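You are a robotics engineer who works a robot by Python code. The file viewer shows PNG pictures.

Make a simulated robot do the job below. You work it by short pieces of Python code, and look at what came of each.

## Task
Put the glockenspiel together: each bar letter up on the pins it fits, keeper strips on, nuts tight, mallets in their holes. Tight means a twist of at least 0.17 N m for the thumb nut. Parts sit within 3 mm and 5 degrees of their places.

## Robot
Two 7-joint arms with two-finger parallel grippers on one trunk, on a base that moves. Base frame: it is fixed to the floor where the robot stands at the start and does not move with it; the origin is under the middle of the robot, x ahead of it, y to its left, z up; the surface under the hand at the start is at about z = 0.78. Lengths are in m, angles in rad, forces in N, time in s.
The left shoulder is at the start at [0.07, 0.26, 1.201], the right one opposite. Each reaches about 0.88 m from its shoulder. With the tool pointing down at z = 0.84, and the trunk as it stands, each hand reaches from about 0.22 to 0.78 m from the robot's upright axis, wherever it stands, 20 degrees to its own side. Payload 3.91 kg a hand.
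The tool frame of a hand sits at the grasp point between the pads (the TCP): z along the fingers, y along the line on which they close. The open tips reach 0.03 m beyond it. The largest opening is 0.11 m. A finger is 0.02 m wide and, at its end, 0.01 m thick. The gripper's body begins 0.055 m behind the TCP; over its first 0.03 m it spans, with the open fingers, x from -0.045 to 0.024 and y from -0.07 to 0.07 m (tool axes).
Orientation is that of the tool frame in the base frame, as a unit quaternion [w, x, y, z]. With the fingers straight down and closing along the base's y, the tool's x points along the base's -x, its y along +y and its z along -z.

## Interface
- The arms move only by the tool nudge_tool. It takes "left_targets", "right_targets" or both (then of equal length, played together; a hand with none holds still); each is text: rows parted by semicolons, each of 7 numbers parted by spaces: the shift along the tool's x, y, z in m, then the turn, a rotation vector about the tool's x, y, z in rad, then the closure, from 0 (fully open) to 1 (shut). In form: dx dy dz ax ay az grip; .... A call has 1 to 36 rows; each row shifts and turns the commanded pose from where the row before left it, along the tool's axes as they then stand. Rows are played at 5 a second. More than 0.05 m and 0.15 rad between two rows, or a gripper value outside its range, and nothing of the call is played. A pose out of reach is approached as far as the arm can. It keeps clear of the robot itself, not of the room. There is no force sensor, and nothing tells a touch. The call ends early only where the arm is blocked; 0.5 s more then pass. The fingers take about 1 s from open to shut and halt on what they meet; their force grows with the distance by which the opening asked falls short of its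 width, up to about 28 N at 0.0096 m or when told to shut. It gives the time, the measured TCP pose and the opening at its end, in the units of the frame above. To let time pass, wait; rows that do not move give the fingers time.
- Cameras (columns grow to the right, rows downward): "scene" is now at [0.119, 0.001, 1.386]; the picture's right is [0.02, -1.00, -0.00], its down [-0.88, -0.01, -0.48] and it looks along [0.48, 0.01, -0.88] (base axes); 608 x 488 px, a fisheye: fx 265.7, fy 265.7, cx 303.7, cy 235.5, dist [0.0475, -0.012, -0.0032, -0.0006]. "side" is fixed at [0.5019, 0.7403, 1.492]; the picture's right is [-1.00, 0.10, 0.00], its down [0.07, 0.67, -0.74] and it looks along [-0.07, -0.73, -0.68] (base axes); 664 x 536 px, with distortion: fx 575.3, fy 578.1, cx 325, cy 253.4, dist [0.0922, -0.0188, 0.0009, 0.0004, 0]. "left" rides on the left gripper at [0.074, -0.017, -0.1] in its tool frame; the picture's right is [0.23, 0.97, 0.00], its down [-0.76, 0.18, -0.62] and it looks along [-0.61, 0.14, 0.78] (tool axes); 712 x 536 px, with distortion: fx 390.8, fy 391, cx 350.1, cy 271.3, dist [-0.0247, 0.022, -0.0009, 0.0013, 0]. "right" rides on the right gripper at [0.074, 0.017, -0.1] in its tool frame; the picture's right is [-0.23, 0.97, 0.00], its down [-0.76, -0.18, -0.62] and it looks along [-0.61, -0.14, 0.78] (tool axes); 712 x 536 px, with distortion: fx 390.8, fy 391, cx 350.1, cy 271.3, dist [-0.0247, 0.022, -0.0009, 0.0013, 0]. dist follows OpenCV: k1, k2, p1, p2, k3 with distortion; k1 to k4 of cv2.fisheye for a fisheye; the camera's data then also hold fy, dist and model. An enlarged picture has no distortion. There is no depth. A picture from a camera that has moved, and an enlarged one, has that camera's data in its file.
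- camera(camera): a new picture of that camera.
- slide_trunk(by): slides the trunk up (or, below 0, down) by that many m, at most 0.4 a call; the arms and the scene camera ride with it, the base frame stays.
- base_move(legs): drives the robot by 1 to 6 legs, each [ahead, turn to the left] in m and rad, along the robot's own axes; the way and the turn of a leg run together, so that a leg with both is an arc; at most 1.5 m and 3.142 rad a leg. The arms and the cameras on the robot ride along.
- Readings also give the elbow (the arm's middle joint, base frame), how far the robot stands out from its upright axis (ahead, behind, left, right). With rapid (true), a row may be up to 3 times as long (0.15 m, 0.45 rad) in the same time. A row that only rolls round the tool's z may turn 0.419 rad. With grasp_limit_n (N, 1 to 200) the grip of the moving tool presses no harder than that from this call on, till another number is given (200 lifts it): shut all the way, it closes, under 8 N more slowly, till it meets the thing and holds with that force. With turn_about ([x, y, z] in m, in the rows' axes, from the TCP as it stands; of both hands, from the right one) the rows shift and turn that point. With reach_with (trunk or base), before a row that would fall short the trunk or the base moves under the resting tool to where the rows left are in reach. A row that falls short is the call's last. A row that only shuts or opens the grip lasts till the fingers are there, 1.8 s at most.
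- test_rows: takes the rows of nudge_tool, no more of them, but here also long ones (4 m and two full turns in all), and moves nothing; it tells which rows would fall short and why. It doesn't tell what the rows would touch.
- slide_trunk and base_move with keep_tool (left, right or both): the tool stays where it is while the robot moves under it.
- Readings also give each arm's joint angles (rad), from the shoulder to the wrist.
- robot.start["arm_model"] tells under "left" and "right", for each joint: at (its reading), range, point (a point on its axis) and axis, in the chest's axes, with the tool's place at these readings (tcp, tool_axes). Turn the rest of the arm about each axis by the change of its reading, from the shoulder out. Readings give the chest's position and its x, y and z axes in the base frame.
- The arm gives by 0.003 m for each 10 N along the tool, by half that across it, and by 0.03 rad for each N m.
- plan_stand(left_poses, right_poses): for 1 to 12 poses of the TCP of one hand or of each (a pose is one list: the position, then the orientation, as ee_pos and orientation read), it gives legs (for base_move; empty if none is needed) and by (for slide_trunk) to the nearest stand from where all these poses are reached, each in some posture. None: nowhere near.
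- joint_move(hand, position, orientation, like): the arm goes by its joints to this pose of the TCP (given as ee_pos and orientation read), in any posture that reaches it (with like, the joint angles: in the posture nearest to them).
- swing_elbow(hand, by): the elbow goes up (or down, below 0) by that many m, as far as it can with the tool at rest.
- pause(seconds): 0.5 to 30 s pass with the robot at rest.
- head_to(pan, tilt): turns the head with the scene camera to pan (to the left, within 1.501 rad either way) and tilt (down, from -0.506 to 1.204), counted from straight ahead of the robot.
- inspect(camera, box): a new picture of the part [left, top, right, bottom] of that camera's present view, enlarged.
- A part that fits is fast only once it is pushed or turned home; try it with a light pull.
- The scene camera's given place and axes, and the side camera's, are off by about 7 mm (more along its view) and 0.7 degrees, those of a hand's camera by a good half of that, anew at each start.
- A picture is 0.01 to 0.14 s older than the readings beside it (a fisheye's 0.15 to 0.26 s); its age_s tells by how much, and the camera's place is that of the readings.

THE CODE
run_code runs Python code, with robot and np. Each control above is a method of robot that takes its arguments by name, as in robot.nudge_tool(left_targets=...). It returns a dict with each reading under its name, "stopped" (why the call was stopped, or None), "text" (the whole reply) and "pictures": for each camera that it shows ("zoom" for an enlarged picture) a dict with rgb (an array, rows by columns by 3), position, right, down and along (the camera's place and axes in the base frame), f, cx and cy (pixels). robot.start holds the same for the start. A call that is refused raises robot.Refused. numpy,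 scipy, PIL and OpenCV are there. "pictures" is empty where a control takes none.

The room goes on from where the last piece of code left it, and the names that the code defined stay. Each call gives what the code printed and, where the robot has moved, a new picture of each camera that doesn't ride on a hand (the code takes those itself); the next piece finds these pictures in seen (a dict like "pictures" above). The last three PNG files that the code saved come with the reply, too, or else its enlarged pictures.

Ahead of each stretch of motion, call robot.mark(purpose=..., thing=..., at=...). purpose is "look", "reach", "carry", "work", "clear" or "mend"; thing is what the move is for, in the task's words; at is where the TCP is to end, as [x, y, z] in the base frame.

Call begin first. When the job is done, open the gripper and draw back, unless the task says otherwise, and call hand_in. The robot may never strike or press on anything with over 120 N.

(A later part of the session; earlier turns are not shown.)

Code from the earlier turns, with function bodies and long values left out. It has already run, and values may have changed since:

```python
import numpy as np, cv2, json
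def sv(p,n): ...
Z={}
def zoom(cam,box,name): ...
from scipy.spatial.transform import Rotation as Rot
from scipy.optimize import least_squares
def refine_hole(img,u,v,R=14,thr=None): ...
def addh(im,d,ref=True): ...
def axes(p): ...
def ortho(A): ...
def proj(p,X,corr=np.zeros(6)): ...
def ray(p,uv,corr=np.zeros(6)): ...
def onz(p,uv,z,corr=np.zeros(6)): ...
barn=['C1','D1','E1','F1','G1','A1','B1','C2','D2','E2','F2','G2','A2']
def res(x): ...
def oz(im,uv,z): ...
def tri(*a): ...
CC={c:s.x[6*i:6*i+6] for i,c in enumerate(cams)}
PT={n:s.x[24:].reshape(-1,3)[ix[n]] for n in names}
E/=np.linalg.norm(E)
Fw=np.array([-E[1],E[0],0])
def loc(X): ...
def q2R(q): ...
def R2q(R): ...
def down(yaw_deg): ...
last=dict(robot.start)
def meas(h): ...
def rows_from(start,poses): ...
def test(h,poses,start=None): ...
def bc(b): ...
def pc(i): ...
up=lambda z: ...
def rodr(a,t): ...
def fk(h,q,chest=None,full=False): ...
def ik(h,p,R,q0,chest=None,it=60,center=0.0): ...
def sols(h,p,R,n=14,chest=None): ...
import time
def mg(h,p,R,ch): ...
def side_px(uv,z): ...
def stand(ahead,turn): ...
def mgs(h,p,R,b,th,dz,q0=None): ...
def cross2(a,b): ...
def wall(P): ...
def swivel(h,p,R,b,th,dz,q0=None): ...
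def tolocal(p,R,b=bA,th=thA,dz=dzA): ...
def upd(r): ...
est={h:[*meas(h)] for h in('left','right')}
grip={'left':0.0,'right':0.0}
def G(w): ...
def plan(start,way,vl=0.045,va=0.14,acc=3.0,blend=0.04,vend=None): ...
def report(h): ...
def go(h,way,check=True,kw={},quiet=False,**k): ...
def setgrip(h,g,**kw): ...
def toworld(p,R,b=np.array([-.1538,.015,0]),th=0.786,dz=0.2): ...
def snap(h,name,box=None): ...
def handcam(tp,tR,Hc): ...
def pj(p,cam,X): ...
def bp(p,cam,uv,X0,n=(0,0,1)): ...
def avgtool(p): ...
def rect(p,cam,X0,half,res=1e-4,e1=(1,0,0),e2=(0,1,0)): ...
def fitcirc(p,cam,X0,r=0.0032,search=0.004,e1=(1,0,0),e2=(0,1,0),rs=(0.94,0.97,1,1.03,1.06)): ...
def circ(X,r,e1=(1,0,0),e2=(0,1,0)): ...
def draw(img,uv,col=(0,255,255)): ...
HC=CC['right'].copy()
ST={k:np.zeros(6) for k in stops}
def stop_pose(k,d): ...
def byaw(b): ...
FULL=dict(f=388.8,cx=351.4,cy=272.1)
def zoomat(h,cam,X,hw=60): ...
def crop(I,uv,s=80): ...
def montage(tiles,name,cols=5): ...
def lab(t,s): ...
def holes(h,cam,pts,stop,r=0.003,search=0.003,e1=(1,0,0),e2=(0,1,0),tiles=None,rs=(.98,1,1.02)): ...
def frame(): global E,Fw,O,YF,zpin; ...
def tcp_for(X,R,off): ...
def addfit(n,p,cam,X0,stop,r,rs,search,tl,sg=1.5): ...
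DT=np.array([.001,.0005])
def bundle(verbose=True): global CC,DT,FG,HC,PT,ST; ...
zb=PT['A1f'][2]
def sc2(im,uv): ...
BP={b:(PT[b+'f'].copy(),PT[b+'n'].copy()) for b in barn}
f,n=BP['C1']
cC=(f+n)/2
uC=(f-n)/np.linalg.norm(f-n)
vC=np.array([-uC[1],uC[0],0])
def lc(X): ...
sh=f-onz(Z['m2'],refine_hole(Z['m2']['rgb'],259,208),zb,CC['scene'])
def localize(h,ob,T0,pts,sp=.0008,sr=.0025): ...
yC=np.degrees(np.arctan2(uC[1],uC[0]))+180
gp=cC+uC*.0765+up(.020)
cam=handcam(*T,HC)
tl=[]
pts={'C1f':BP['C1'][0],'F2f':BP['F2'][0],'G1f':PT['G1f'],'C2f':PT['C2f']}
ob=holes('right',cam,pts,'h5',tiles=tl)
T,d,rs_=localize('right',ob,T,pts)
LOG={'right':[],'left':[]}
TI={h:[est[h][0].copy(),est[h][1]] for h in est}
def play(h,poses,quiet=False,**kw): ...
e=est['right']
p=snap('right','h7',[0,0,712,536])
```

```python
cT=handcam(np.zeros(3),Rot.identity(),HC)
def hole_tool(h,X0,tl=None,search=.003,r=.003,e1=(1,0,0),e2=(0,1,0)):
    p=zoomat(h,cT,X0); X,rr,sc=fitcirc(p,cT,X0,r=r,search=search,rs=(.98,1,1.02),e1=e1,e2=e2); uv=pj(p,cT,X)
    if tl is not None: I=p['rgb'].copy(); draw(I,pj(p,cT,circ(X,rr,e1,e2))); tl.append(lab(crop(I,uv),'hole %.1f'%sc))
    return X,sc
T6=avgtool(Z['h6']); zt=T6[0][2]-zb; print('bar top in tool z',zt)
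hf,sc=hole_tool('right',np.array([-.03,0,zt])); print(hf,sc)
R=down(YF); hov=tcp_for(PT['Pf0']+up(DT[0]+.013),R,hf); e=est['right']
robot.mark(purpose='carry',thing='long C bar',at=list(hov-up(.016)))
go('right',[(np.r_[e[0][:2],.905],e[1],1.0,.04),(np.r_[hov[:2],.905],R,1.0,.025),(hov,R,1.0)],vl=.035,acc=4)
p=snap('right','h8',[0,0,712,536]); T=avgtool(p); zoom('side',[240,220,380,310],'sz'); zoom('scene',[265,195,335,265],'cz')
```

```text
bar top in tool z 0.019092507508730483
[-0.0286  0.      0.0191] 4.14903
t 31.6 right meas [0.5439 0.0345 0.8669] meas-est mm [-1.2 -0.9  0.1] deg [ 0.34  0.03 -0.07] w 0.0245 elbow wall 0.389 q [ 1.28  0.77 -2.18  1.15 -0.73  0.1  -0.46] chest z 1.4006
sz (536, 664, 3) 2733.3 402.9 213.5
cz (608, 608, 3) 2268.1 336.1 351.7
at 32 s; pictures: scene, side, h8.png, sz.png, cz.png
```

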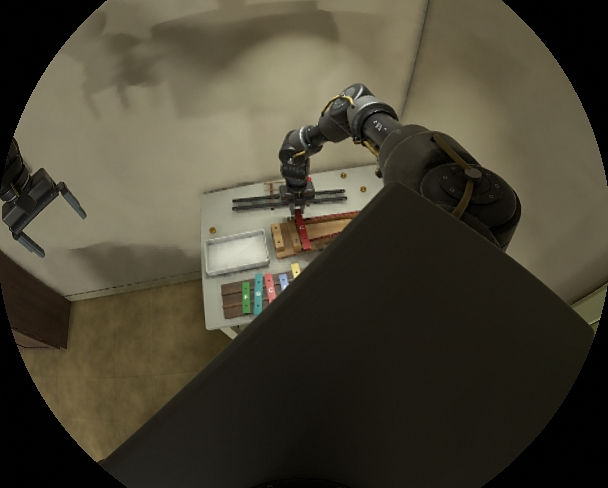

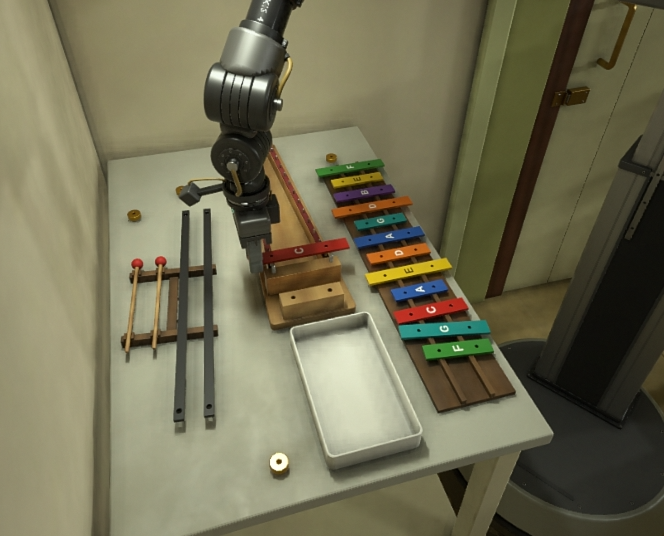

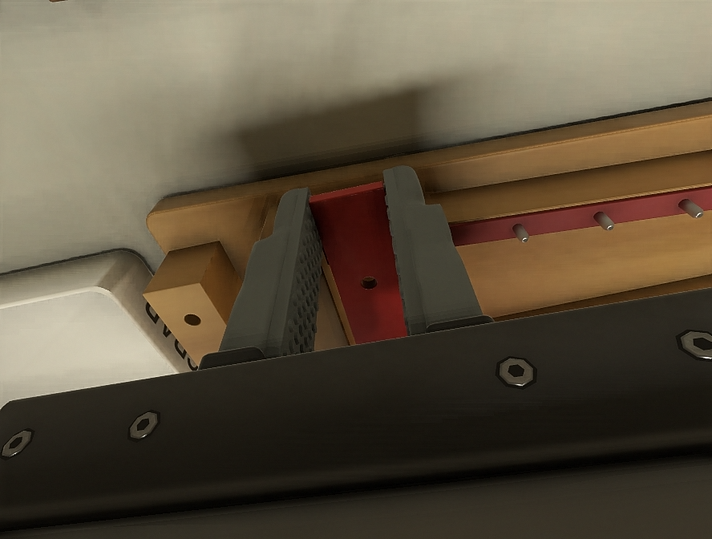

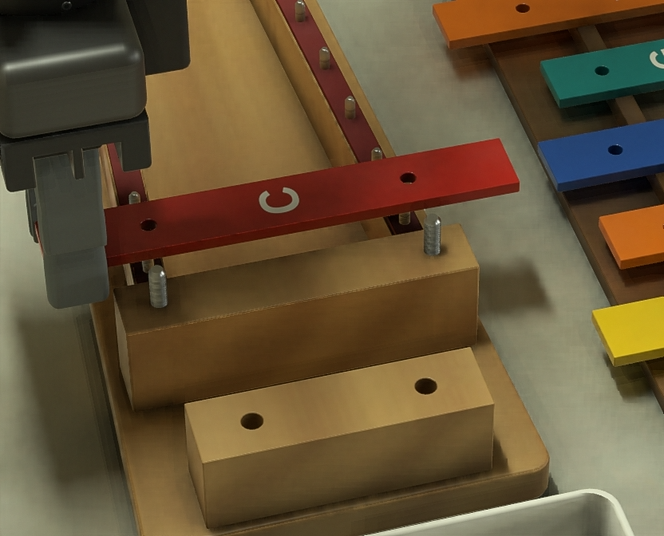

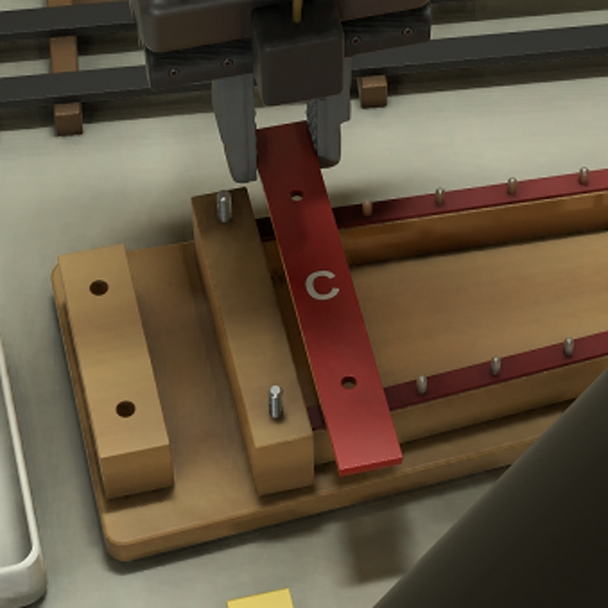

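```python
def fixcam(p,corr):
    A=ortho(axes(p)); return (p['position']+corr[:3]@A, Rot.from_rotvec(corr[3:]).as_matrix()@A)
def trip(*a):
    A=np.zeros((3,3));b=np.zeros(3)
    for p,c,uv in a:
        d=np.array([(uv[0]-p['cx'])/p['f'],(uv[1]-p['cy'])/p['f'],1.])@c[1]; d/=np.linalg.norm(d); M=np.eye(3)-np.outer(d,d); A+=M;b+=M@c[0]
    return np.linalg.solve(A,b)
def lf(X): X=np.asarray(X); return np.round(np.array([X@E,X@Fw,X[2]])*1e3,1)
def regcam(p,cam,refs,r):
    d=[fitcirc(p,cam,X,r=r,search=.004,rs=(1,))[0]-X for X in refs]; print('ref shifts',np.round(np.array(d)*1e3,1).tolist()); return (cam[0]-np.mean(d,0),cam[1])
cs=regcam(Z['sz'],fixcam(Z['sz'],CC['side']),[PT['MHf'],PT['MHn']],.00375); cc=regcam(Z['cz'],fixcam(Z['cz'],CC['scene']),[PT['MHf'],PT['MHn']],.00375)
for n in ['Pf0','Pn0']:
    X0=PT[n]+up(DT[0]+.013); a=[(Z[k],c,pj(Z[k],c,fitcirc(Z[k],c,X0,r=.003,search=.004,rs=(1,))[0])) for k,c in(('sz',cs),('cz',cc))]
    print(n,[x[2] for x in a],'hole - pin top',lf(trip(*a)-PT[n]-up(DT[0])))
def pinpts(): return {n+'^':PT[n]+up(DT[0]) for n in PT if n[0]=='P'}
def pinobs(h,cam,ns,stop,tl,search=.002):
    out=[]
    for n in ns:
        X0=PT[n]+up(DT[0]); p=zoomat(h,cam,X0)
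        if p is not None: out.append(addfit(n+'^',p,cam,X0,stop,.0009,(.8,.9,1),search,tl))
    return out
cam=handcam(*T,HC); tl=[]; ob=pinobs('right',cam,['Pf2','Pf3','Pf4'],'h8',tl)+holes('right',cam,{'MHf':PT['MHf']},'h8',r=.00375,tiles=tl)
T8,d,rs_=localize('right',ob,T,{**pinpts(),**PT}); print(d*1e3,rs_)
hf2,_=hole_tool('right',hf,tl); print(hf2,'far hole - pin',lf(T8[0]+T8[1].apply(hf2)-PT['Pf0']-up(DT[0])),'rot err deg',np.degrees((T8[1]*down(YF).inv()).as_rotvec())); montage(tl,'m.png')
```

```text
ref shifts [[0.0, 0.0, 0.0], [0.0, -0.1, 0.0]]
ref shifts [[0.2, -0.1, 0.0], [0.1, -0.1, 0.0]]
Pf0 [array([148.7436, 224.9343]), array([296.5714, 194.7659])] hole - pin top [ 0.8 -1.2 11.7]
Pn0 [array([407.7677, 177.745 ]), array([348.2479, 382.1932])] hole - pin top [ 0.2 -0.9 11.9]
[-0.1257  0.4144 -0.403   0.8195  0.2134  0.605 ] [0.5 0.3 0.5 0.3]
[-0.0286  0.      0.0191] far hole - pin [ 0.8 -1.2 11.6] rot err deg [ 0.3638  0.0435 -0.1377]
at 32 s; pictures: m.png
```

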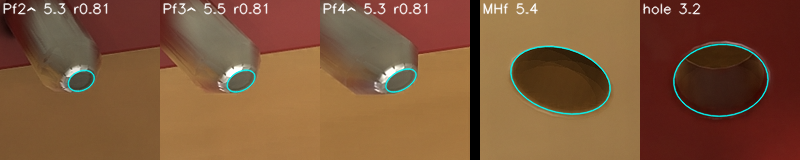

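```python
est['right']=[*T8]; e=est['right']; c_=-0.0005*E+0.00105*Fw
go('right',[(e[0]+c_-up(.003),e[1],1.0,.002),(e[0]+c_-up(.0151),e[1],1.0)],vl=.005,acc=2)
zoom('side',[240,220,380,310],'sz'); zoom('scene',[265,195,335,265],'cz'); p=snap('right','h9',[280,170,460,320])
hf3,_=hole_tool('right',hf); print(hf3)
```

```text
t 33.2 right meas [0.5454 0.0352 0.8511] meas-est mm [0.3 0.3 0.9] deg [-0.01 -0.13  0.07] w 0.0245 elbow wall 0.396 q [ 1.24  0.74 -2.18  1.1  -0.71  0.12 -0.47] chest z 1.4006
sz (536, 664, 3) 2733.3 402.9 213.5
cz (608, 608, 3) 2268.1 336.1 351.7
[-0.0286  0.      0.0191]
at 33 s; pictures: scene, side, sz.png, cz.png, h9.png
```

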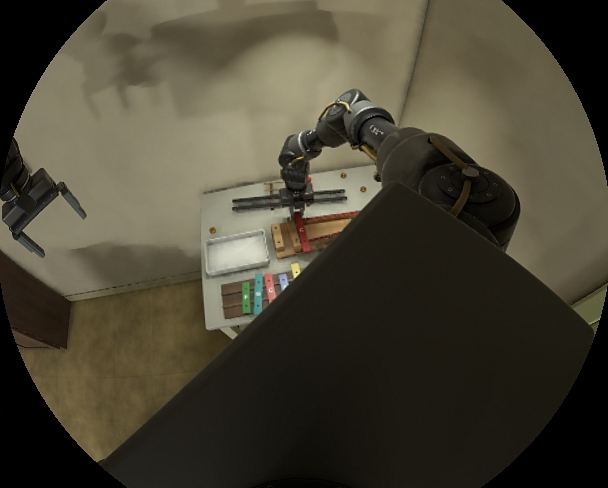

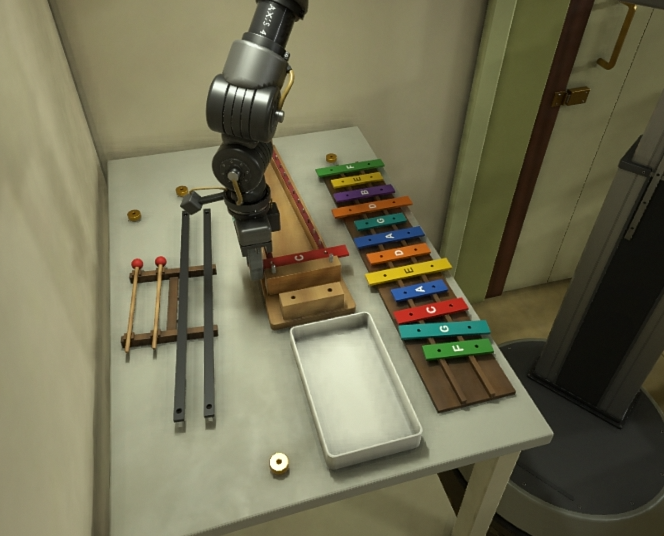

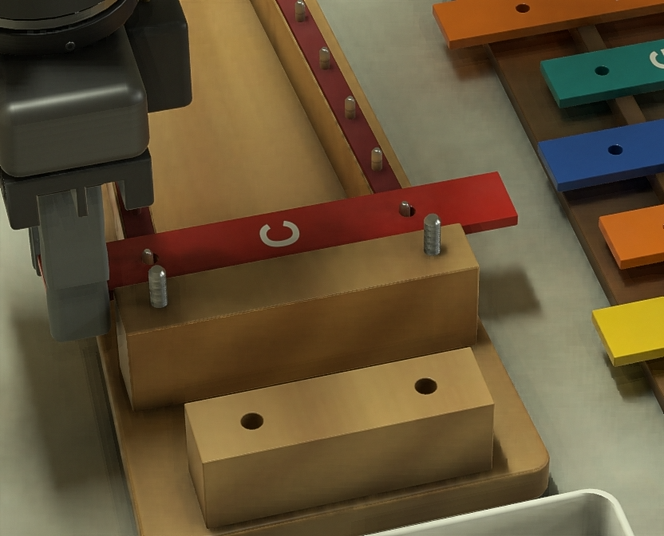

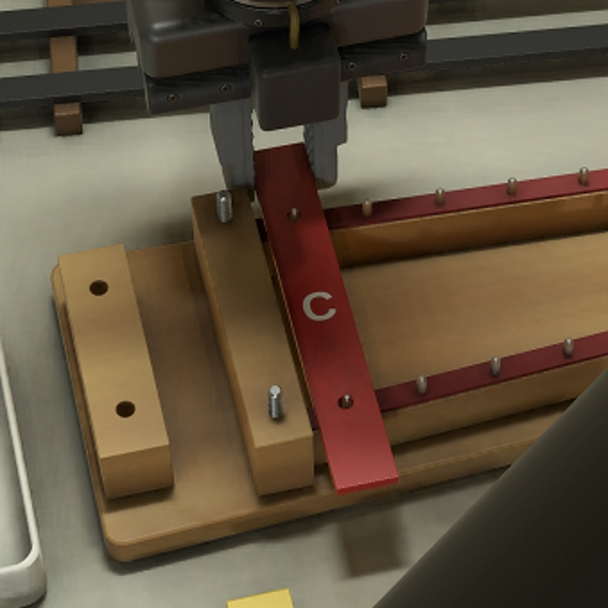

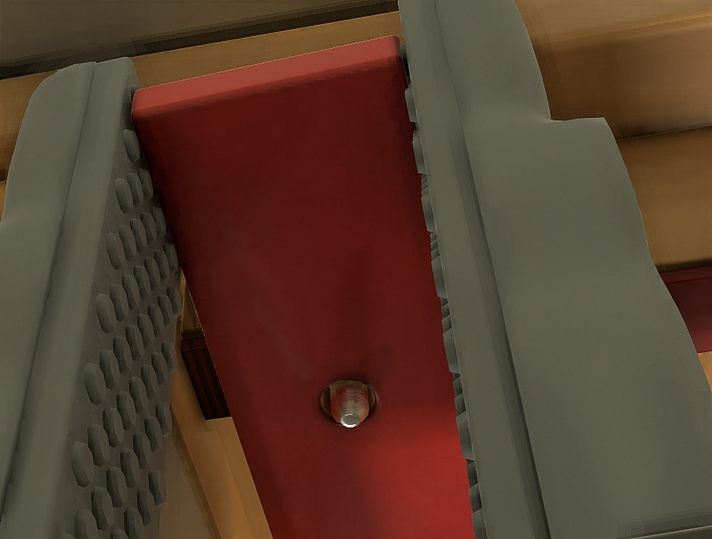

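```python
MASK=np.zeros((539,712),np.uint8)
for poly in ([(309,183),(275,192),(269,233),(249,241),(217,348),(195,374),(318,358),(326,260)],[(381,163),(415,162),(425,200),(443,203),(483,312),(500,324),(407,342)],[(0,400),(712,284),(712,539),(0,539)]): cv2.fillPoly(MASK,[np.array(poly,np.int32)],1)
MASKO=np.zeros((539,712),np.uint8)
for poly in ([(292,188),(258,195),(244,238),(224,246),(188,352),(160,378),(292,360),(308,235)],[(401,159),(440,158),(452,195),(472,197),(527,305),(545,320),(436,335)],[(0,400),(712,284),(712,539),(0,539)]): cv2.fillPoly(MASKO,[np.array(poly,np.int32)],1)
def visible(cam,X,mask,mg=5):
    if (X-cam[0])@cam[1][2]<0.03: return False
    u,v=pj(FULL,cam,X); u,v=int(u),int(v)
    return 12<u<700 and 12<v<525 and not mask[max(0,v-mg):v+mg+1,max(0,u-mg):u+mg+1].any()
def nowtool(h):
    r=robot.inspect(camera=h,box=[0,0,712,536]); p=dict(r['pictures']['zoom']); p['tool']=meas(h); return p,avgtool(p)
def cmdpose(h,n=8):
    L=LOG[h][-n:]
    if len(L)<3: return est[h]
    Rw=Rot.from_rotvec(np.mean([(m*r.inv()).as_rotvec() for _,r,_,m in L],0)); tw=np.mean([mp-Rw.apply(p) for p,_,mp,_ in L],0)
    return [Rw.apply(TI[h][0])+tw,Rw*TI[h][1]]
L=LOG['right']; Rw=Rot.from_rotvec(np.mean([(m*r.inv()).as_rotvec() for _,r,_,m in L],0)); print(np.round([(mp-Rw.apply(p))*1e3 for p,_,mp,_ in L],1))
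onrack=set(barn)-{'C1'}; DEP=0.007; TILT=10; ZS=0.895
def byw(b): d=BP[b][0]-BP[b][1]; return np.degrees(np.arctan2(d[1],d[0]))+180
def bcen(b): return (BP[b][0]+BP[b][1])/2
LBL={b:('long ' if b[1]=='1' and b!='B1' else ('short ' if b!='B1' else ''))+b[0]+' bar' for b in barn}
def release(w=.036):
    robot.mark(purpose='clear',thing='bar',at=list(est['right'][0]+up(.04))); setgrip('right',G(w),quiet=True)
def reach_bar(b,w=.037,off=np.zeros(3),yaw=0):
    h='right'; e=est[h]; gp=bcen(b)+up(.03-DEP)+off; R=down(byw(b)+yaw)
    robot.mark(purpose='reach',thing=LBL[b],at=list(gp))
    z=max(ZS,e[0][2]+.035)
    go(h,[(np.r_[e[0][:2],z],e[1],grip[h],.025),(np.r_[gp[:2],ZS-.005],R,G(w),.04),(gp+up(.019),R,G(w))],vl=.045)
    p,T=nowtool(h); cam=handcam(*T,HC); tl=[]
    pts={k+s:BP[k][j] for k in onrack for j,s in enumerate('fn') if visible(cam,BP[k][j],MASKO) and np.linalg.norm(bcen(k)-bcen(b))<.11}
    ob=holes(h,cam,pts,'x',tiles=tl,search=.0025); T,d,rs_=localize(h,ob,T,pts); est[h]=[*T]
    print(b,'loc',np.round(d*1e3,1),dict(zip(pts,rs_)),'bar in tool',np.round(T[1].inv().apply(bcen(b)-T[0])*1e3,1))
    montage(tl,'m.png',6); sv(p,'hv.png'); return gp,R,rs_
def grasp_bar(b,gp,R):
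    h='right'; e=est[h]
    go(h,[(np.r_[gp[:2],e[0][2]-.008],R,grip[h],.004),(gp,R,grip[h])],vl=.02,acc=2,quiet=True); setgrip(h,1.0); onrack.discard(b)
release(); gp,R,_=reach_bar('D1'); zoom('side',[240,220,380,310],'sz')
```

```text
[[ 1.7  3.2 -0.2]
 [ 2.   3.2 -0.3]
 [ 2.3  5.1 -0.2]
 [ 1.9  2.9  1.1]
 [ 2.5  3.   0.4]]
t 37.0 right meas [ 0.3168 -0.1435  0.8437] meas-est mm [0.9 1.8 0.7] deg [-0.45 -0.15 -0.19] w 0.0364 elbow wall 0.219 q [ 0.92  1.21 -2.12  1.96 -0.47 -0.58 -0.49] chest z 1.4003
D1 loc [ 0.5  0.8 -0.1 -0.3  2.8 -0. ] {'E2f': np.float64(0.3), 'E2n': np.float64(0.7), 'G2f': np.float64(0.2), 'A1f': np.float64(0.4), 'A1n': np.float64(0.3), 'B1f': np.float64(0.8), 'D1f': np.float64(1.6), 'D1n': np.float64(0.4)} bar in tool [-0.7  1.9 42.2]
sz (536, 664, 3) 2733.3 402.9 213.5
at 37 s; pictures: scene, side, m.png, hv.png, sz.png
```

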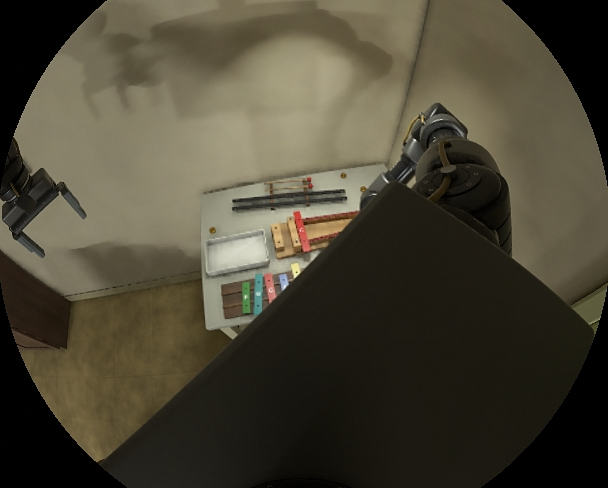

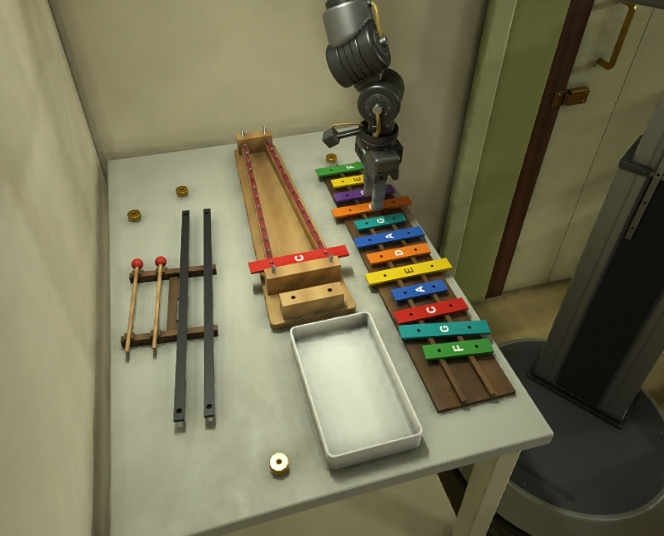

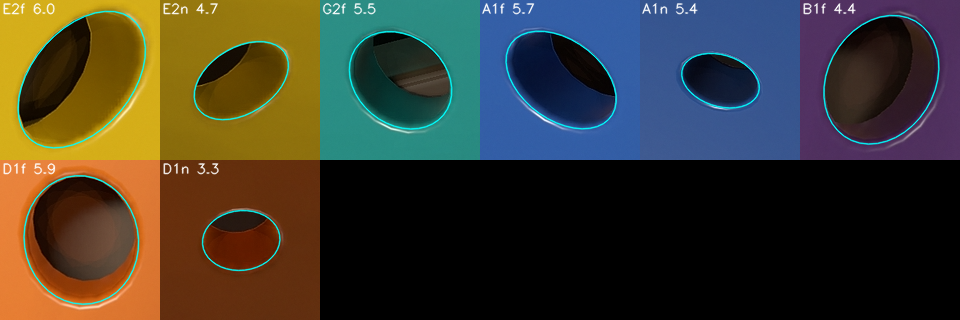

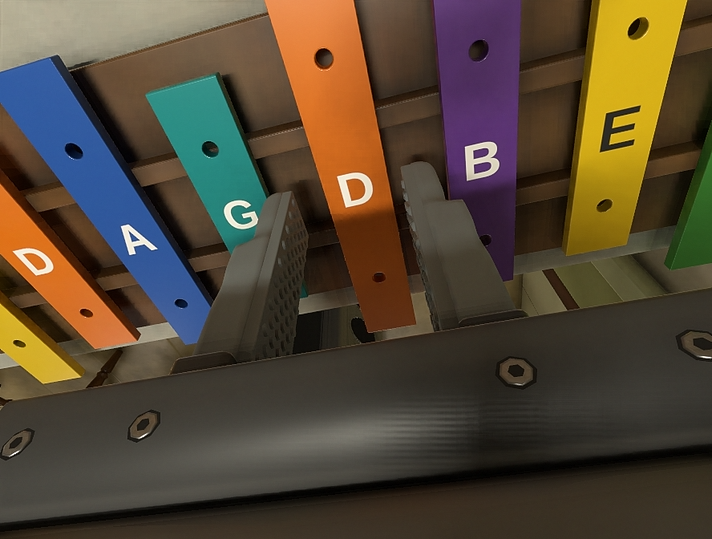

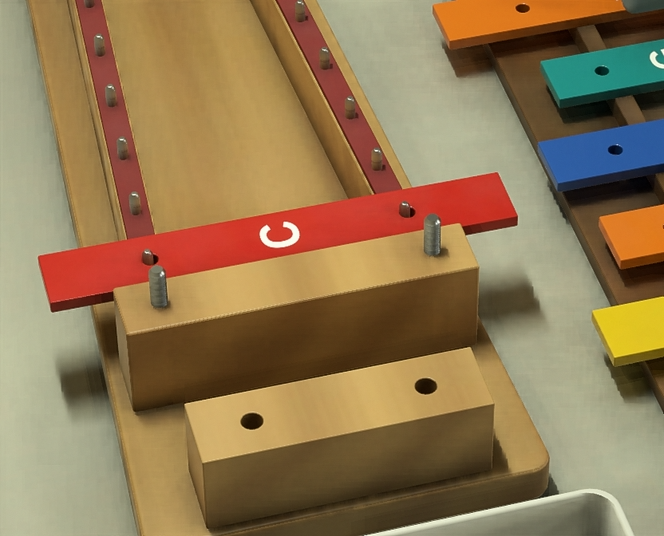

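```python
def bar_in_tool(b,tl,z0=None,sz=.0008):
    z0=.03-DEP if z0 is None else z0; s=np.linalg.norm(PT[b+'f']-PT[b+'n']); ob=[]
    for sg in (1,-1):
        X0=np.array([sg*s/2+HOFF[0],0,z0]); p=zoomat('right',cT,X0); X,rr,sc=fitcirc(p,cT,X0,r=.003,search=.003,rs=(.98,1,1.02)); uv=pj(p,cT,X); ob.append((p,uv,sc))
        I=p['rgb'].copy(); draw(I,pj(p,cT,circ(X,rr))); tl.append(lab(crop(I,uv),'hole %.1f'%sc))
    def ends(x): u=np.array([np.cos(x[3])*np.cos(x[4]),np.sin(x[3])*np.cos(x[4]),np.sin(x[4])]); return x[:3]+u*s/2,x[:3]-u*s/2
    def res(x): return np.r_[np.concatenate([(pj(o[0],cT,X)-o[1])/1.5 for o,X in zip(ob,ends(x))]),(x[2]-z0)/sz,x[4]/.008]
    r=least_squares(res,[0,0,z0,0,0],x_scale=.001); return r.x,ends(r.x),r.cost
HOFF=np.zeros(3)
grasp_bar('D1',gp,R); tl=[]; print(bar_in_tool('D1',tl))
e=est['right']; robot.mark(purpose='carry',thing=LBL['D1'],at=list(pc(1)+up(.024)))
go('right',[(e[0]+up(.01),e[1],1.0)],vl=.015,acc=2); print(bar_in_tool('D1',tl)); time.sleep(1.0); upd(robot.camera(camera='side')); print(last['time_s'],last['right_grip_width'],bar_in_tool('D1',tl)); montage(tl,'m.png',6); p=snap('right','hv',[0,0,712,536])
```

```text
t 38.8 right meas [ 0.3164 -0.1464  0.8252] meas-est mm [ 0.5 -1.1  1.2] deg [ 0.24 -0.09  0.27] w 0.0244 elbow wall 0.223 q [ 0.87  1.18 -2.13  1.9  -0.39 -0.56 -0.54] chest z 1.4003
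(array([ 0.0008, -0.    ,  0.0234, -0.0007, -0.0028]), (array([ 0.046 , -0.    ,  0.0233]), array([-0.0445,  0.    ,  0.0236])), np.float64(0.21836277285047134))
t 39.9 right meas [ 0.3151 -0.1471  0.8361] meas-est mm [-0.8 -1.8  2.1] deg [ 0.25 -0.21  0.27] w 0.0245 elbow wall 0.218 q [ 0.88  1.2  -2.12  1.93 -0.42 -0.57 -0.53] chest z 1.4007
(array([ 0.0008, -0.    ,  0.0234, -0.0007, -0.0028]), (array([ 0.046 , -0.    ,  0.0233]), array([-0.0445,  0.    ,  0.0236])), np.float64(0.21836277285047134))
39.9 0.0245 (array([ 0.0008,  0.    ,  0.0234, -0.0019, -0.0028]), (array([ 0.046 , -0.    ,  0.0233]), array([-0.0445,  0.0001,  0.0236])), np.float64(0.21825014493192402))
at 40 s; pictures: scene, side, m.png, hv.png
```

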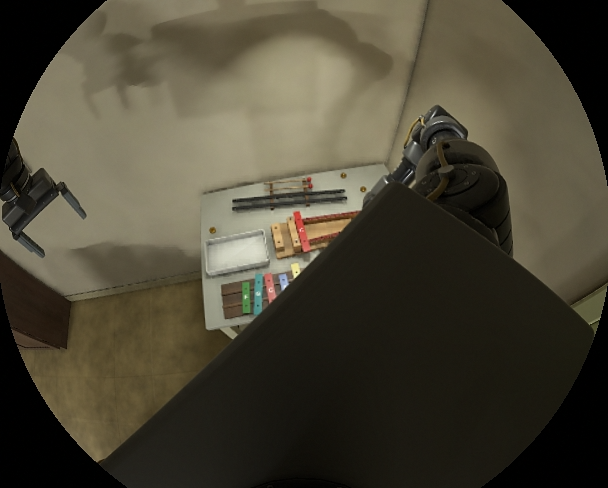

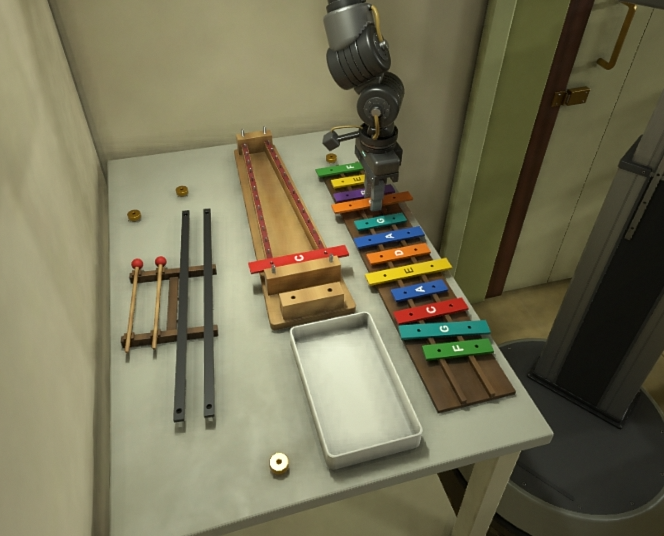

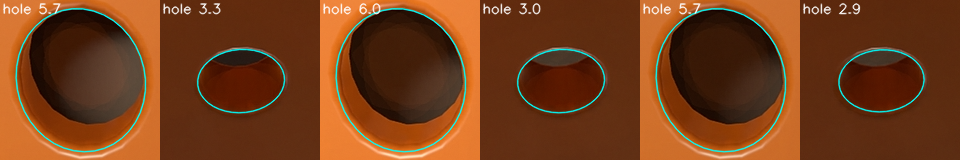

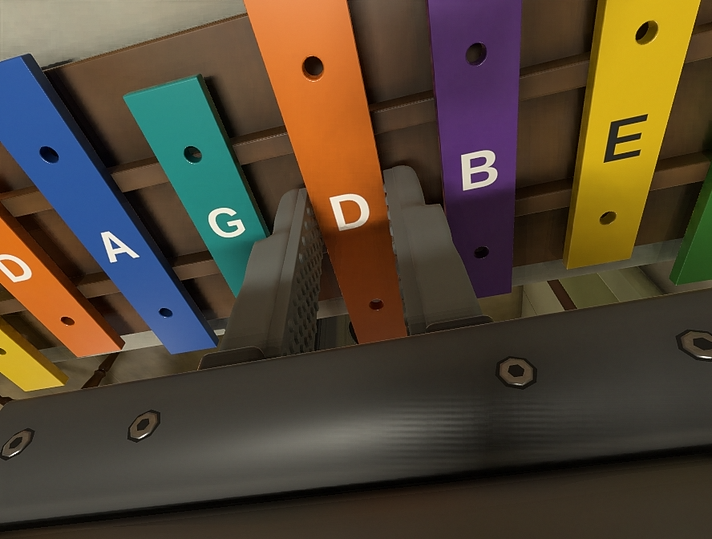

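```python
def Rplace(t=None): return Rot.from_rotvec(Fw*np.radians(TILT if t is None else t))*down(YF)
def carry_bar(b,x=None):
    h='right'; i=barn.index(b); e=est[h]; R=Rplace(); ref=np.array([HOFF[0],0,.03-DEP+.0037]) if x is None else x[:3]+[0,0,.0037]
    hov=tcp_for(pc(i)+up(DT[0]+.0065),R,ref)
    robot.mark(purpose='carry',thing=LBL[b],at=list(hov-up(.01)))
    go(h,[(np.r_[e[0][:2],ZS+.003],e[1],1.0,.035),(np.r_[hov[:2],ZS+.003],R,1.0,.025),(hov,R,1.0)],vl=.04,acc=3.5)
    if last['right_grip_width']<.022: raise RuntimeError('lost bar')
    return look_bar(b)
def look_bar(b,name='m.png'):
    h='right'; i=barn.index(b); p,T=nowtool(h); cam=handcam(*T,HC); tl=[]
    x,(hf,hn),cost=bar_in_tool(b,tl)
    M=MASK.copy(); L=.09; cv2.fillPoly(M,[pj(FULL,cT,np.array([[.07,-.0135,x[2]],[.07,.0135,x[2]],[-L,.0135,x[2]],[-L,-.0135,x[2]]])).astype(np.int32)],1)
    ns=[s+str(j) for j in range(max(0,i-3),min(13,i+4)) for s in('Pf','Pn') if j!=i and visible(cam,PT[s+str(j)]+up(DT[0]),M)]
    ob=pinobs(h,cam,ns,'x',tl); T,d,rs_=localize(h,ob,T,pinpts()); est[h]=[*T]
    ef=T[0]+T[1].apply(hf+[0,0,.0037])-PT['Pf%d'%i]-up(DT[0]); en=T[0]+T[1].apply(hn+[0,0,.0037])-PT['Pn%d'%i]-up(DT[0])
    print(b,'in tool',np.round(x*1e3,1),'cost %.1f'%cost,'loc',np.round(d*1e3,1),dict(zip(ns,rs_.tolist()))); print('   hole-pin far',lf(ef),'near',lf(en))
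    montage(tl,name,6); sv(p,'hv.png'); return x,ef,en
x,ef,en=carry_bar('D1',np.array([.0008,0,.0234]))
cam=handcam(*est['right'],HC); p=zoomat('right',cam,PT['Pf0']); sv(p,'a.png')
```

```text
t 42.4 right meas [ 0.4747 -0.013   0.8693] meas-est mm [-1.4  0.1  1.4] deg [ 0.15 -0.18  0.07] w 0.0245 elbow wall 0.282 q [ 1.12  1.07 -1.95  1.53 -0.63 -0.1  -0.55] chest z 1.4008
D1 in tool [ 0.6  0.  23.6 -1.7 -4. ] cost 0.4 loc [-0.3 -0.4 -0.3  0.6  0.2 -0.5] {'Pf0': 0.7, 'Pf2': 1.0, 'Pf3': 0.1, 'Pn3': 0.2, 'Pn4': 0.3}
   hole-pin far [ 0.2 -1.9  7.3] near [ 0.3 -1.8  6.7]
at 42 s; pictures: scene, side, m.png, hv.png, a.png
```

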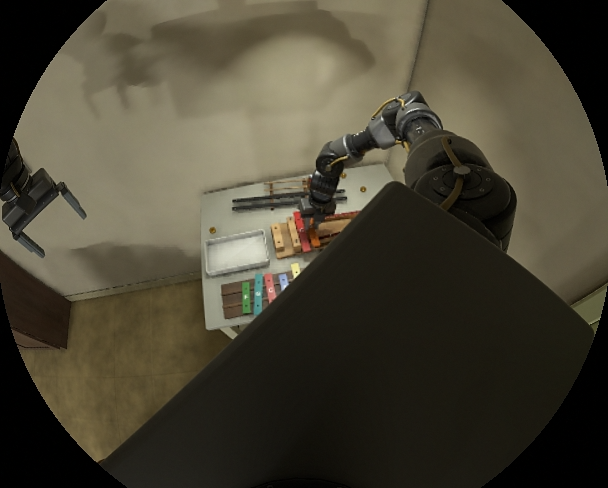

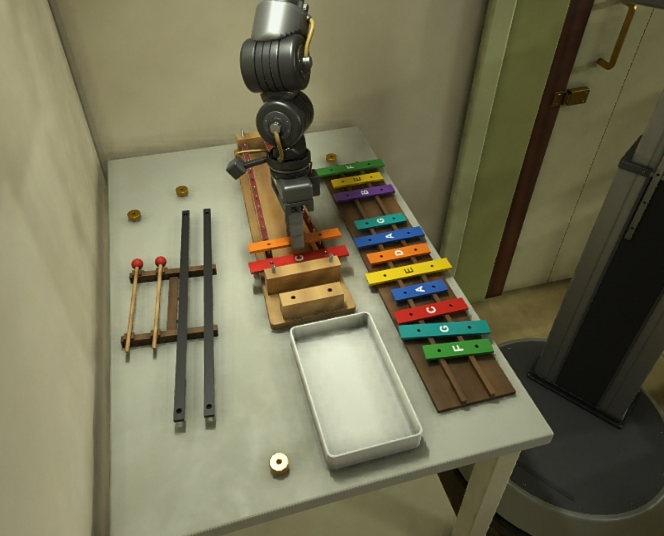

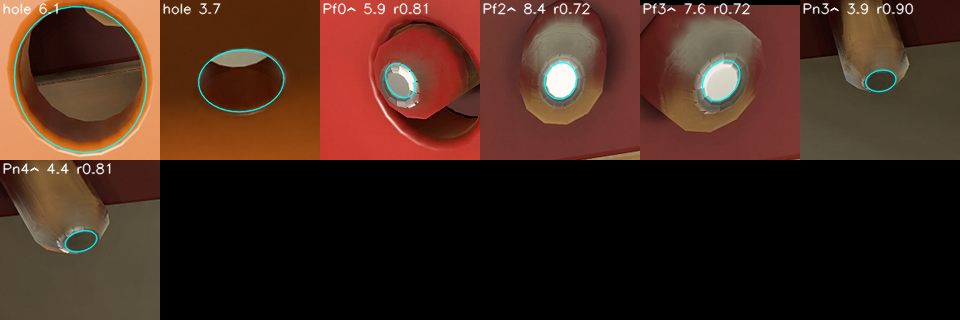

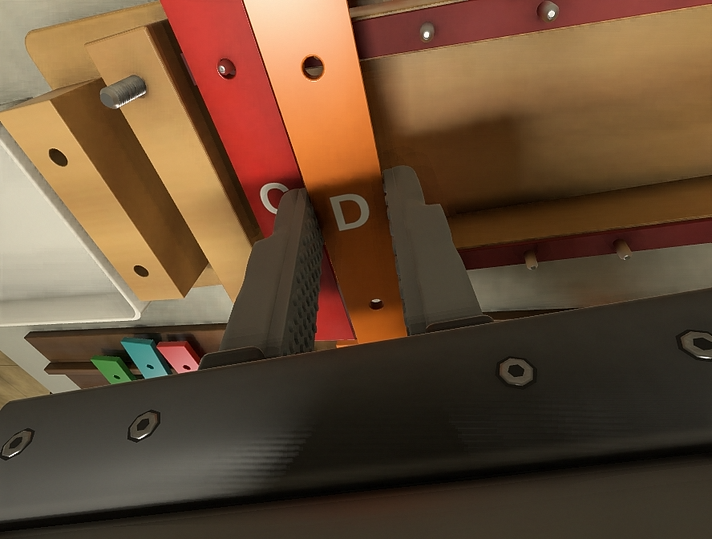

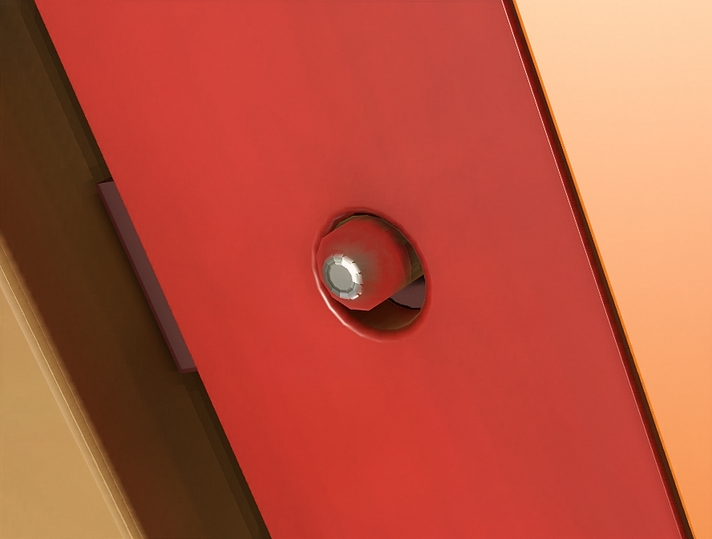

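```python
X0=PT['Pf0']+up(DT[0]-.004); a=[(p,cam,pj(p,cam,fitcirc(p,cam,X0,r=.003,search=.003,rs=(1,))[0])),(Z['sz'],cs,pj(Z['sz'],cs,fitcirc(Z['sz'],cs,X0,r=.003,search=.002,rs=(1,))[0]))]
X=trip(*a); print('seated hole - pin top',lf(X-PT['Pf0']-up(DT[0]))); ZTOP=zpin+DT[0]-.004
def lower_bar(b,x,ef,en,stop=None):
    h='right'; e=est[h]; i=barn.index(b); m=(ef+en)/2
    dyaw=((ef-en)@E)/np.linalg.norm(PT[b+'f']-PT[b+'n'])
    ref=x[:3]+[0,0,.0037]; refw=e[0]+e[1].apply(ref); R=Rot.from_euler('z',dyaw if abs(dyaw)>.003 else 0)*e[1]
    p1=tcp_for(refw-m*[1,1,0],R,ref); dz=(p1+R.apply([0,-.019,.03]))[2]-(ZTOP+.0008)
    go(h,[(p1-up(min(.003,max(0,m[2]-.003))),R,1.0,.0015),(p1-up(dz),R,1.0)],vl=.006,acc=2,quiet=True)
    return look_bar(b,'m2.png')
x2,ef,en=lower_bar('D1',x,ef,en); zoom('side',[240,205,380,295],'a')
```

```text
seated hole - pin top [-0.5 -0.6 -3.7]
D1 in tool [ 0.6 -0.  23.5 -0.7 -3.4] cost 0.3 loc [ 0.  -0.2  0.1 -0.1 -0.6  0.2] {'Pf0': 0.2, 'Pf2': 0.5, 'Pf3': 0.4, 'Pn3': 0.2, 'Pn4': 0.1}
   hole-pin far [ 0.2 -0.6 -3.2] near [ 0.2 -0.6 -3.9]
a (536, 664, 3) 2733.3 402.9 284.3
at 44 s; pictures: scene, side, m2.png, hv.png, a.png
```

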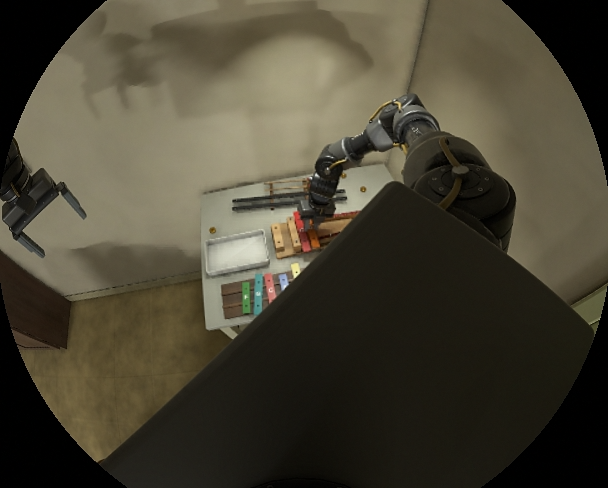

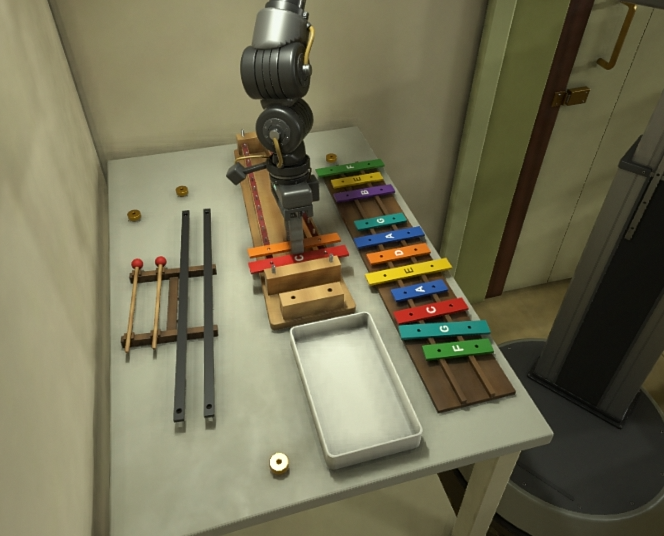

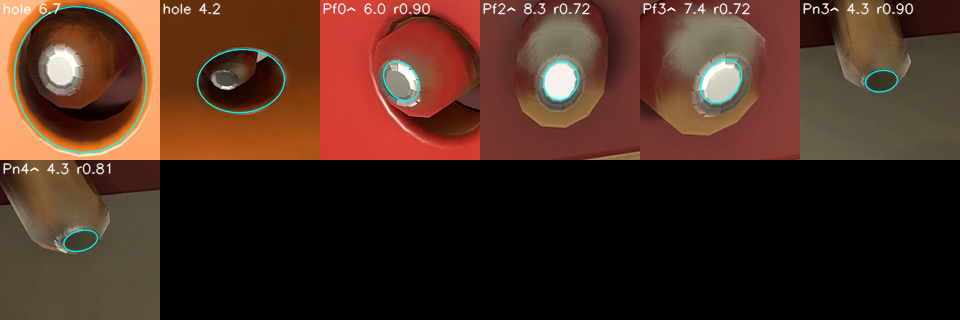

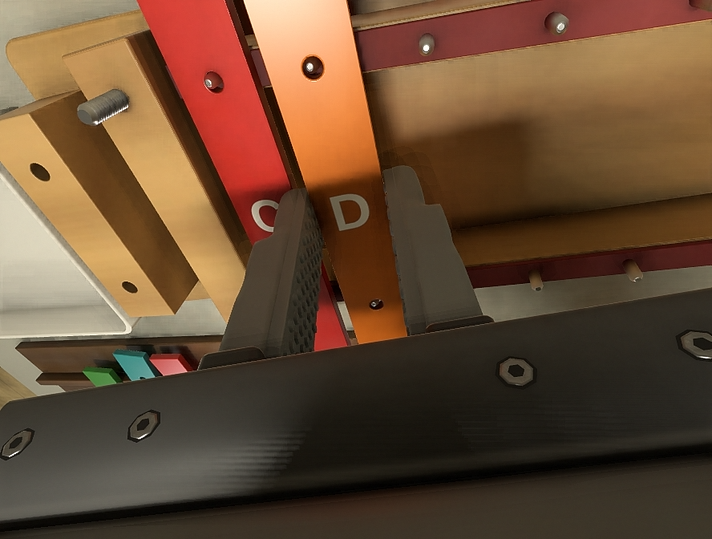

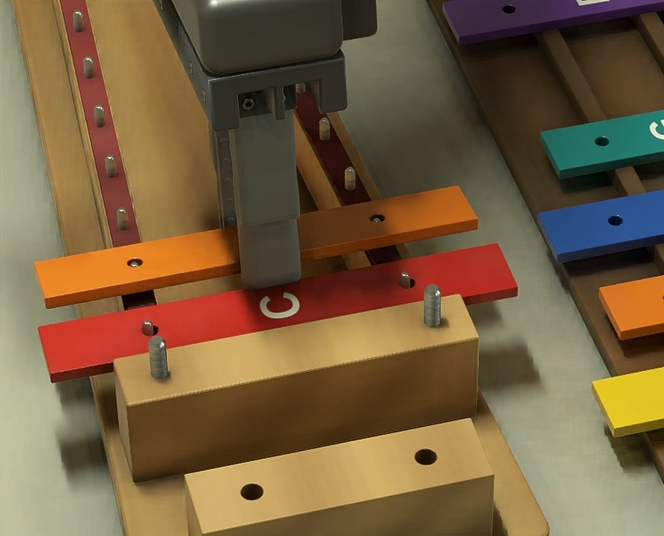

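```python
def do_bar(b,w=.037,off=np.zeros(3),rel=True):
    if rel: release()
    gp,R,rs_=reach_bar(b,w,off)
    if np.median(rs_)>1.5: raise RuntimeError('poor fix')
    grasp_bar(b,gp,R); x,_,cost=bar_in_tool(b,[])
    if cost>5 or abs(x[2]-(.03-DEP))>.0015: print(x,cost); raise RuntimeError('odd grip')
    x,ef,en=carry_bar(b,x)
    if np.abs(np.r_[ef[:2],en[:2]]).max()>.004 or abs(ef[2]-.0065)>.003: raise RuntimeError('far off')
    x2,ef,en=lower_bar(b,x,ef,en)
    ok=np.abs(x2-x)[:3].max()<.0006 and abs(x2[4]-x[4])<.012 and np.abs(np.r_[ef[:2],en[:2]]).max()<.0013 and max(ef[2],en[2])<-.002
    print(b,'ENGAGED' if ok else 'CHECK'); return ok
ok=do_bar('E1'); zoom('side',[235,190,375,290],'a')
```

```text
t 46.8 right meas [0.2837 0.0376 0.8452] meas-est mm [ 1.1 -2.   2.2] deg [0.22 0.13 0.22] w 0.0364 elbow wall 0.381 q [ 1.04  0.76 -2.01  1.9  -0.87 -0.6   0.03] chest z 1.401
E1 loc [ 0.6  1.   0.5 -1.2  1.9  1.6] {'E1f': np.float64(1.0), 'E1n': np.float64(0.5), 'A2f': np.float64(0.7), 'D2f': np.float64(0.4), 'A1n': np.float64(0.4), 'C2f': np.float64(0.7), 'C2n': np.float64(0.3)} bar in tool [-0.6 -1.6 44.2]
t 48.5 right meas [0.2819 0.0405 0.8246] meas-est mm [-0.7  0.9  0.6] deg [ 0.13 -0.22 -0.12] w 0.0244 elbow wall 0.388 q [ 1.    0.73 -2.01  1.83 -0.82 -0.61 -0.  ] chest z 1.401
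t 51.2 right meas [ 0.4811 -0.0438  0.8681] meas-est mm [-0.6 -0.3  0.5] deg [ 0.04 -0.17 -0.16] w 0.0244 elbow wall 0.263 q [ 1.1   1.12 -1.96  1.52 -0.6  -0.07 -0.6 ] chest z 1.4015
E1 in tool [ 0.5  0.  23.2  1.3 -1.2] cost 0.0 loc [ 1.1  1.2 -0.7 -1.4 -0.2 -1.4] {'Pf0': 2.1, 'Pf1': 1.8, 'Pf3': 0.5, 'Pf4': 0.7, 'Pn4': 0.9, 'Pn5': 0.3}
   hole-pin far [ 0.2 -0.   5.1] near [-0.3 -0.   4.9]
E1 in tool [ 0.6  0.  23.1  1.2 -0.6] cost 0.0 loc [-0.7  0.6 -0.  -0.8 -0.2 -1. ] {'Pf0': 1.5, 'Pf1': 2.7, 'Pf3': 0.4, 'Pf4': 0.5, 'Pn4': 0.3, 'Pn5': 0.4}
   hole-pin far [-0.4 -0.7 -2.5] near [-0.2 -0.7 -2.8]
E1 ENGAGED
a (536, 664, 3) 2731.7 426.6 331.2
at 52 s; pictures: scene, side, m2.png, hv.png, a.png
```

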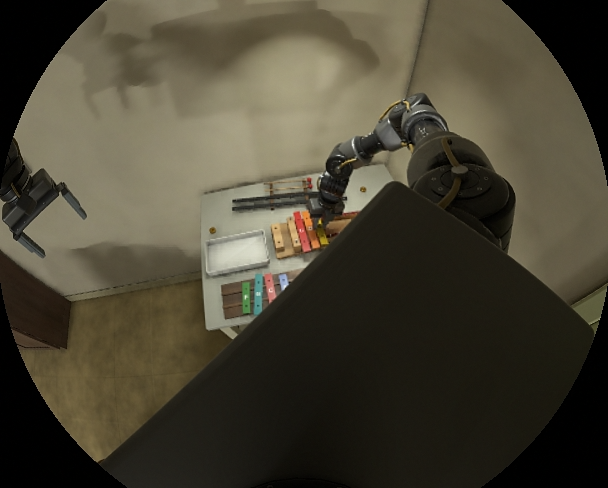

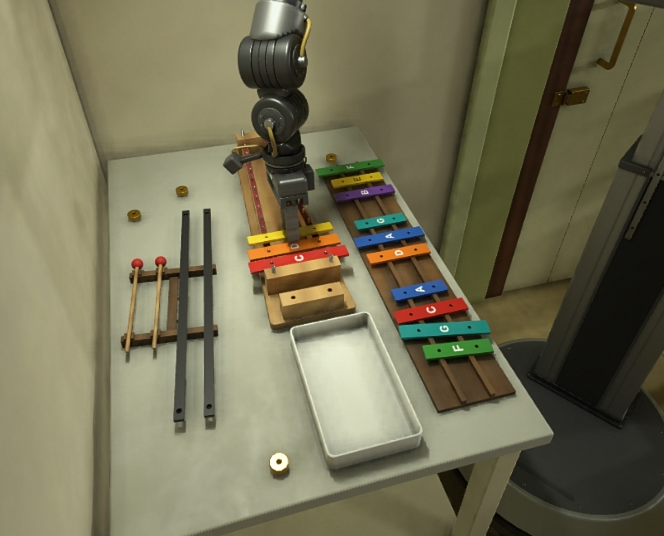

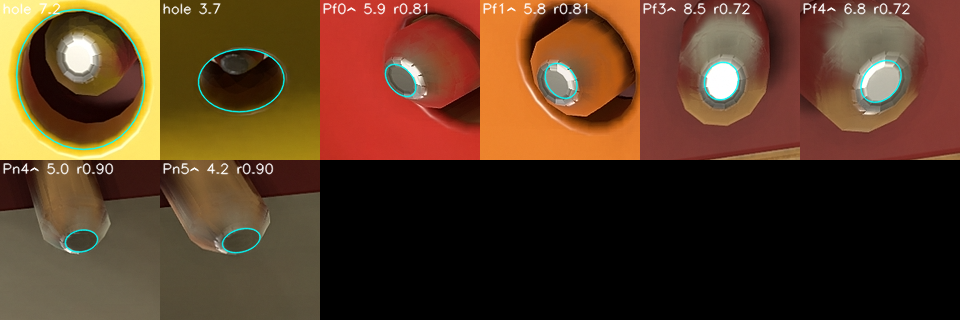

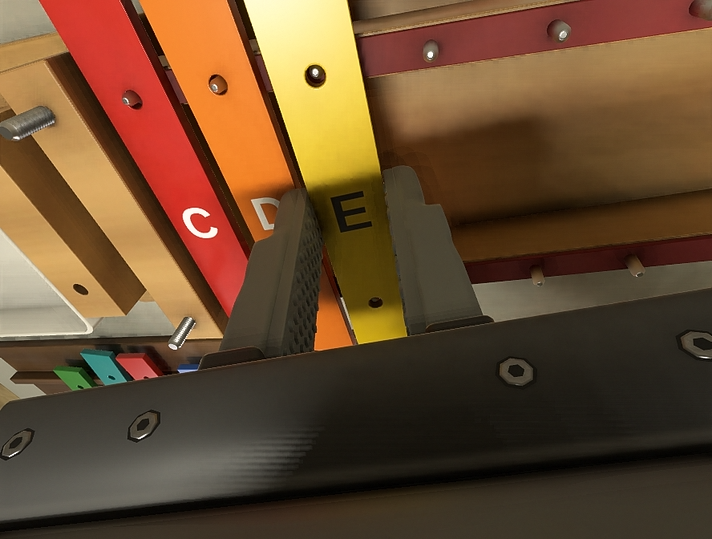

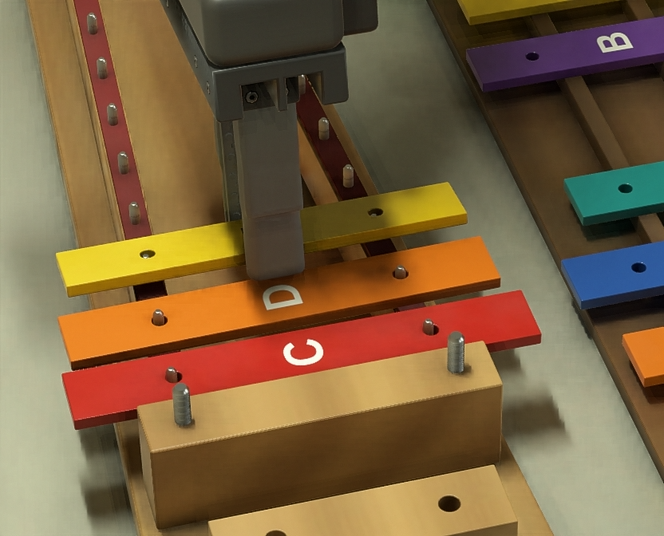

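```python
ok=do_bar('F1'); zoom('side',[235,175,375,285],'a')
```

```text
t 55.9 right meas [ 0.34   -0.2846  0.8433] meas-est mm [-1.  -0.6  0.3] deg [0.09 0.24 0.02] w 0.0367 elbow wall 0.149 q [ 0.71  1.44 -2.13  1.79 -0.17 -0.31 -0.84] chest z 1.4015
F1 loc [ 0.5  0.  -0.1 -0.5  0.9  0.3] {'E2f': np.float64(1.3), 'F1f': np.float64(1.5), 'F1n': np.float64(1.2), 'B1f': np.float64(0.2), 'B1n': np.float64(0.3)} bar in tool [ 0.7 -0.5 42.1]
t 57.7 right meas [ 0.343  -0.2851  0.8232] meas-est mm [ 2.  -1.1 -0.8] deg [ 0.02 -0.23  0.02] w 0.0244 elbow wall 0.161 q [ 0.68  1.39 -2.13  1.73 -0.12 -0.3  -0.83] chest z 1.4015
t 60.6 right meas [ 0.4886 -0.0724  0.8666] meas-est mm [-0.3  1.1 -0.5] deg [ 0.16 -0.19  0.18] w 0.0244 elbow wall 0.236 q [ 1.    1.18 -1.83  1.5  -0.62 -0.05 -0.69] chest z 1.4013
F1 in tool [ -1.3   0.1  24.5   0.1 -10.1] cost 2.6 loc [ 0.   0.5  0.  -2.4 -0.3  0.1] {'Pf0': 1.0, 'Pn0': 0.8, 'Pf1': 1.1, 'Pf2': 2.4, 'Pf4': 0.4, 'Pf5': 0.4, 'Pn5': 0.8, 'Pf6': 0.8, 'Pn6': 0.7}
   hole-pin far [-1.8 -0.3  4.6] near [-1.8 -0.3  3.5]
F1 in tool [-1.3  0.1 24.4 -0.  -9.5] cost 2.3 loc [-0.3  0.3 -0.6 -1.3  0.3  0.4] {'Pf0': 0.5, 'Pn0': 0.7, 'Pf1': 0.9, 'Pf2': 2.4, 'Pf4': 0.0, 'Pf5': 0.8, 'Pn5': 1.2, 'Pn6': 0.2}
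   hole-pin far [ 0.4  0.4 -3.2] near [ 0.3  0.4 -4.3]
F1 ENGAGED
a (536, 664, 3) 2731.7 426.6 378.3
at 62 s; pictures: scene, side, m2.png, hv.png, a.png
```

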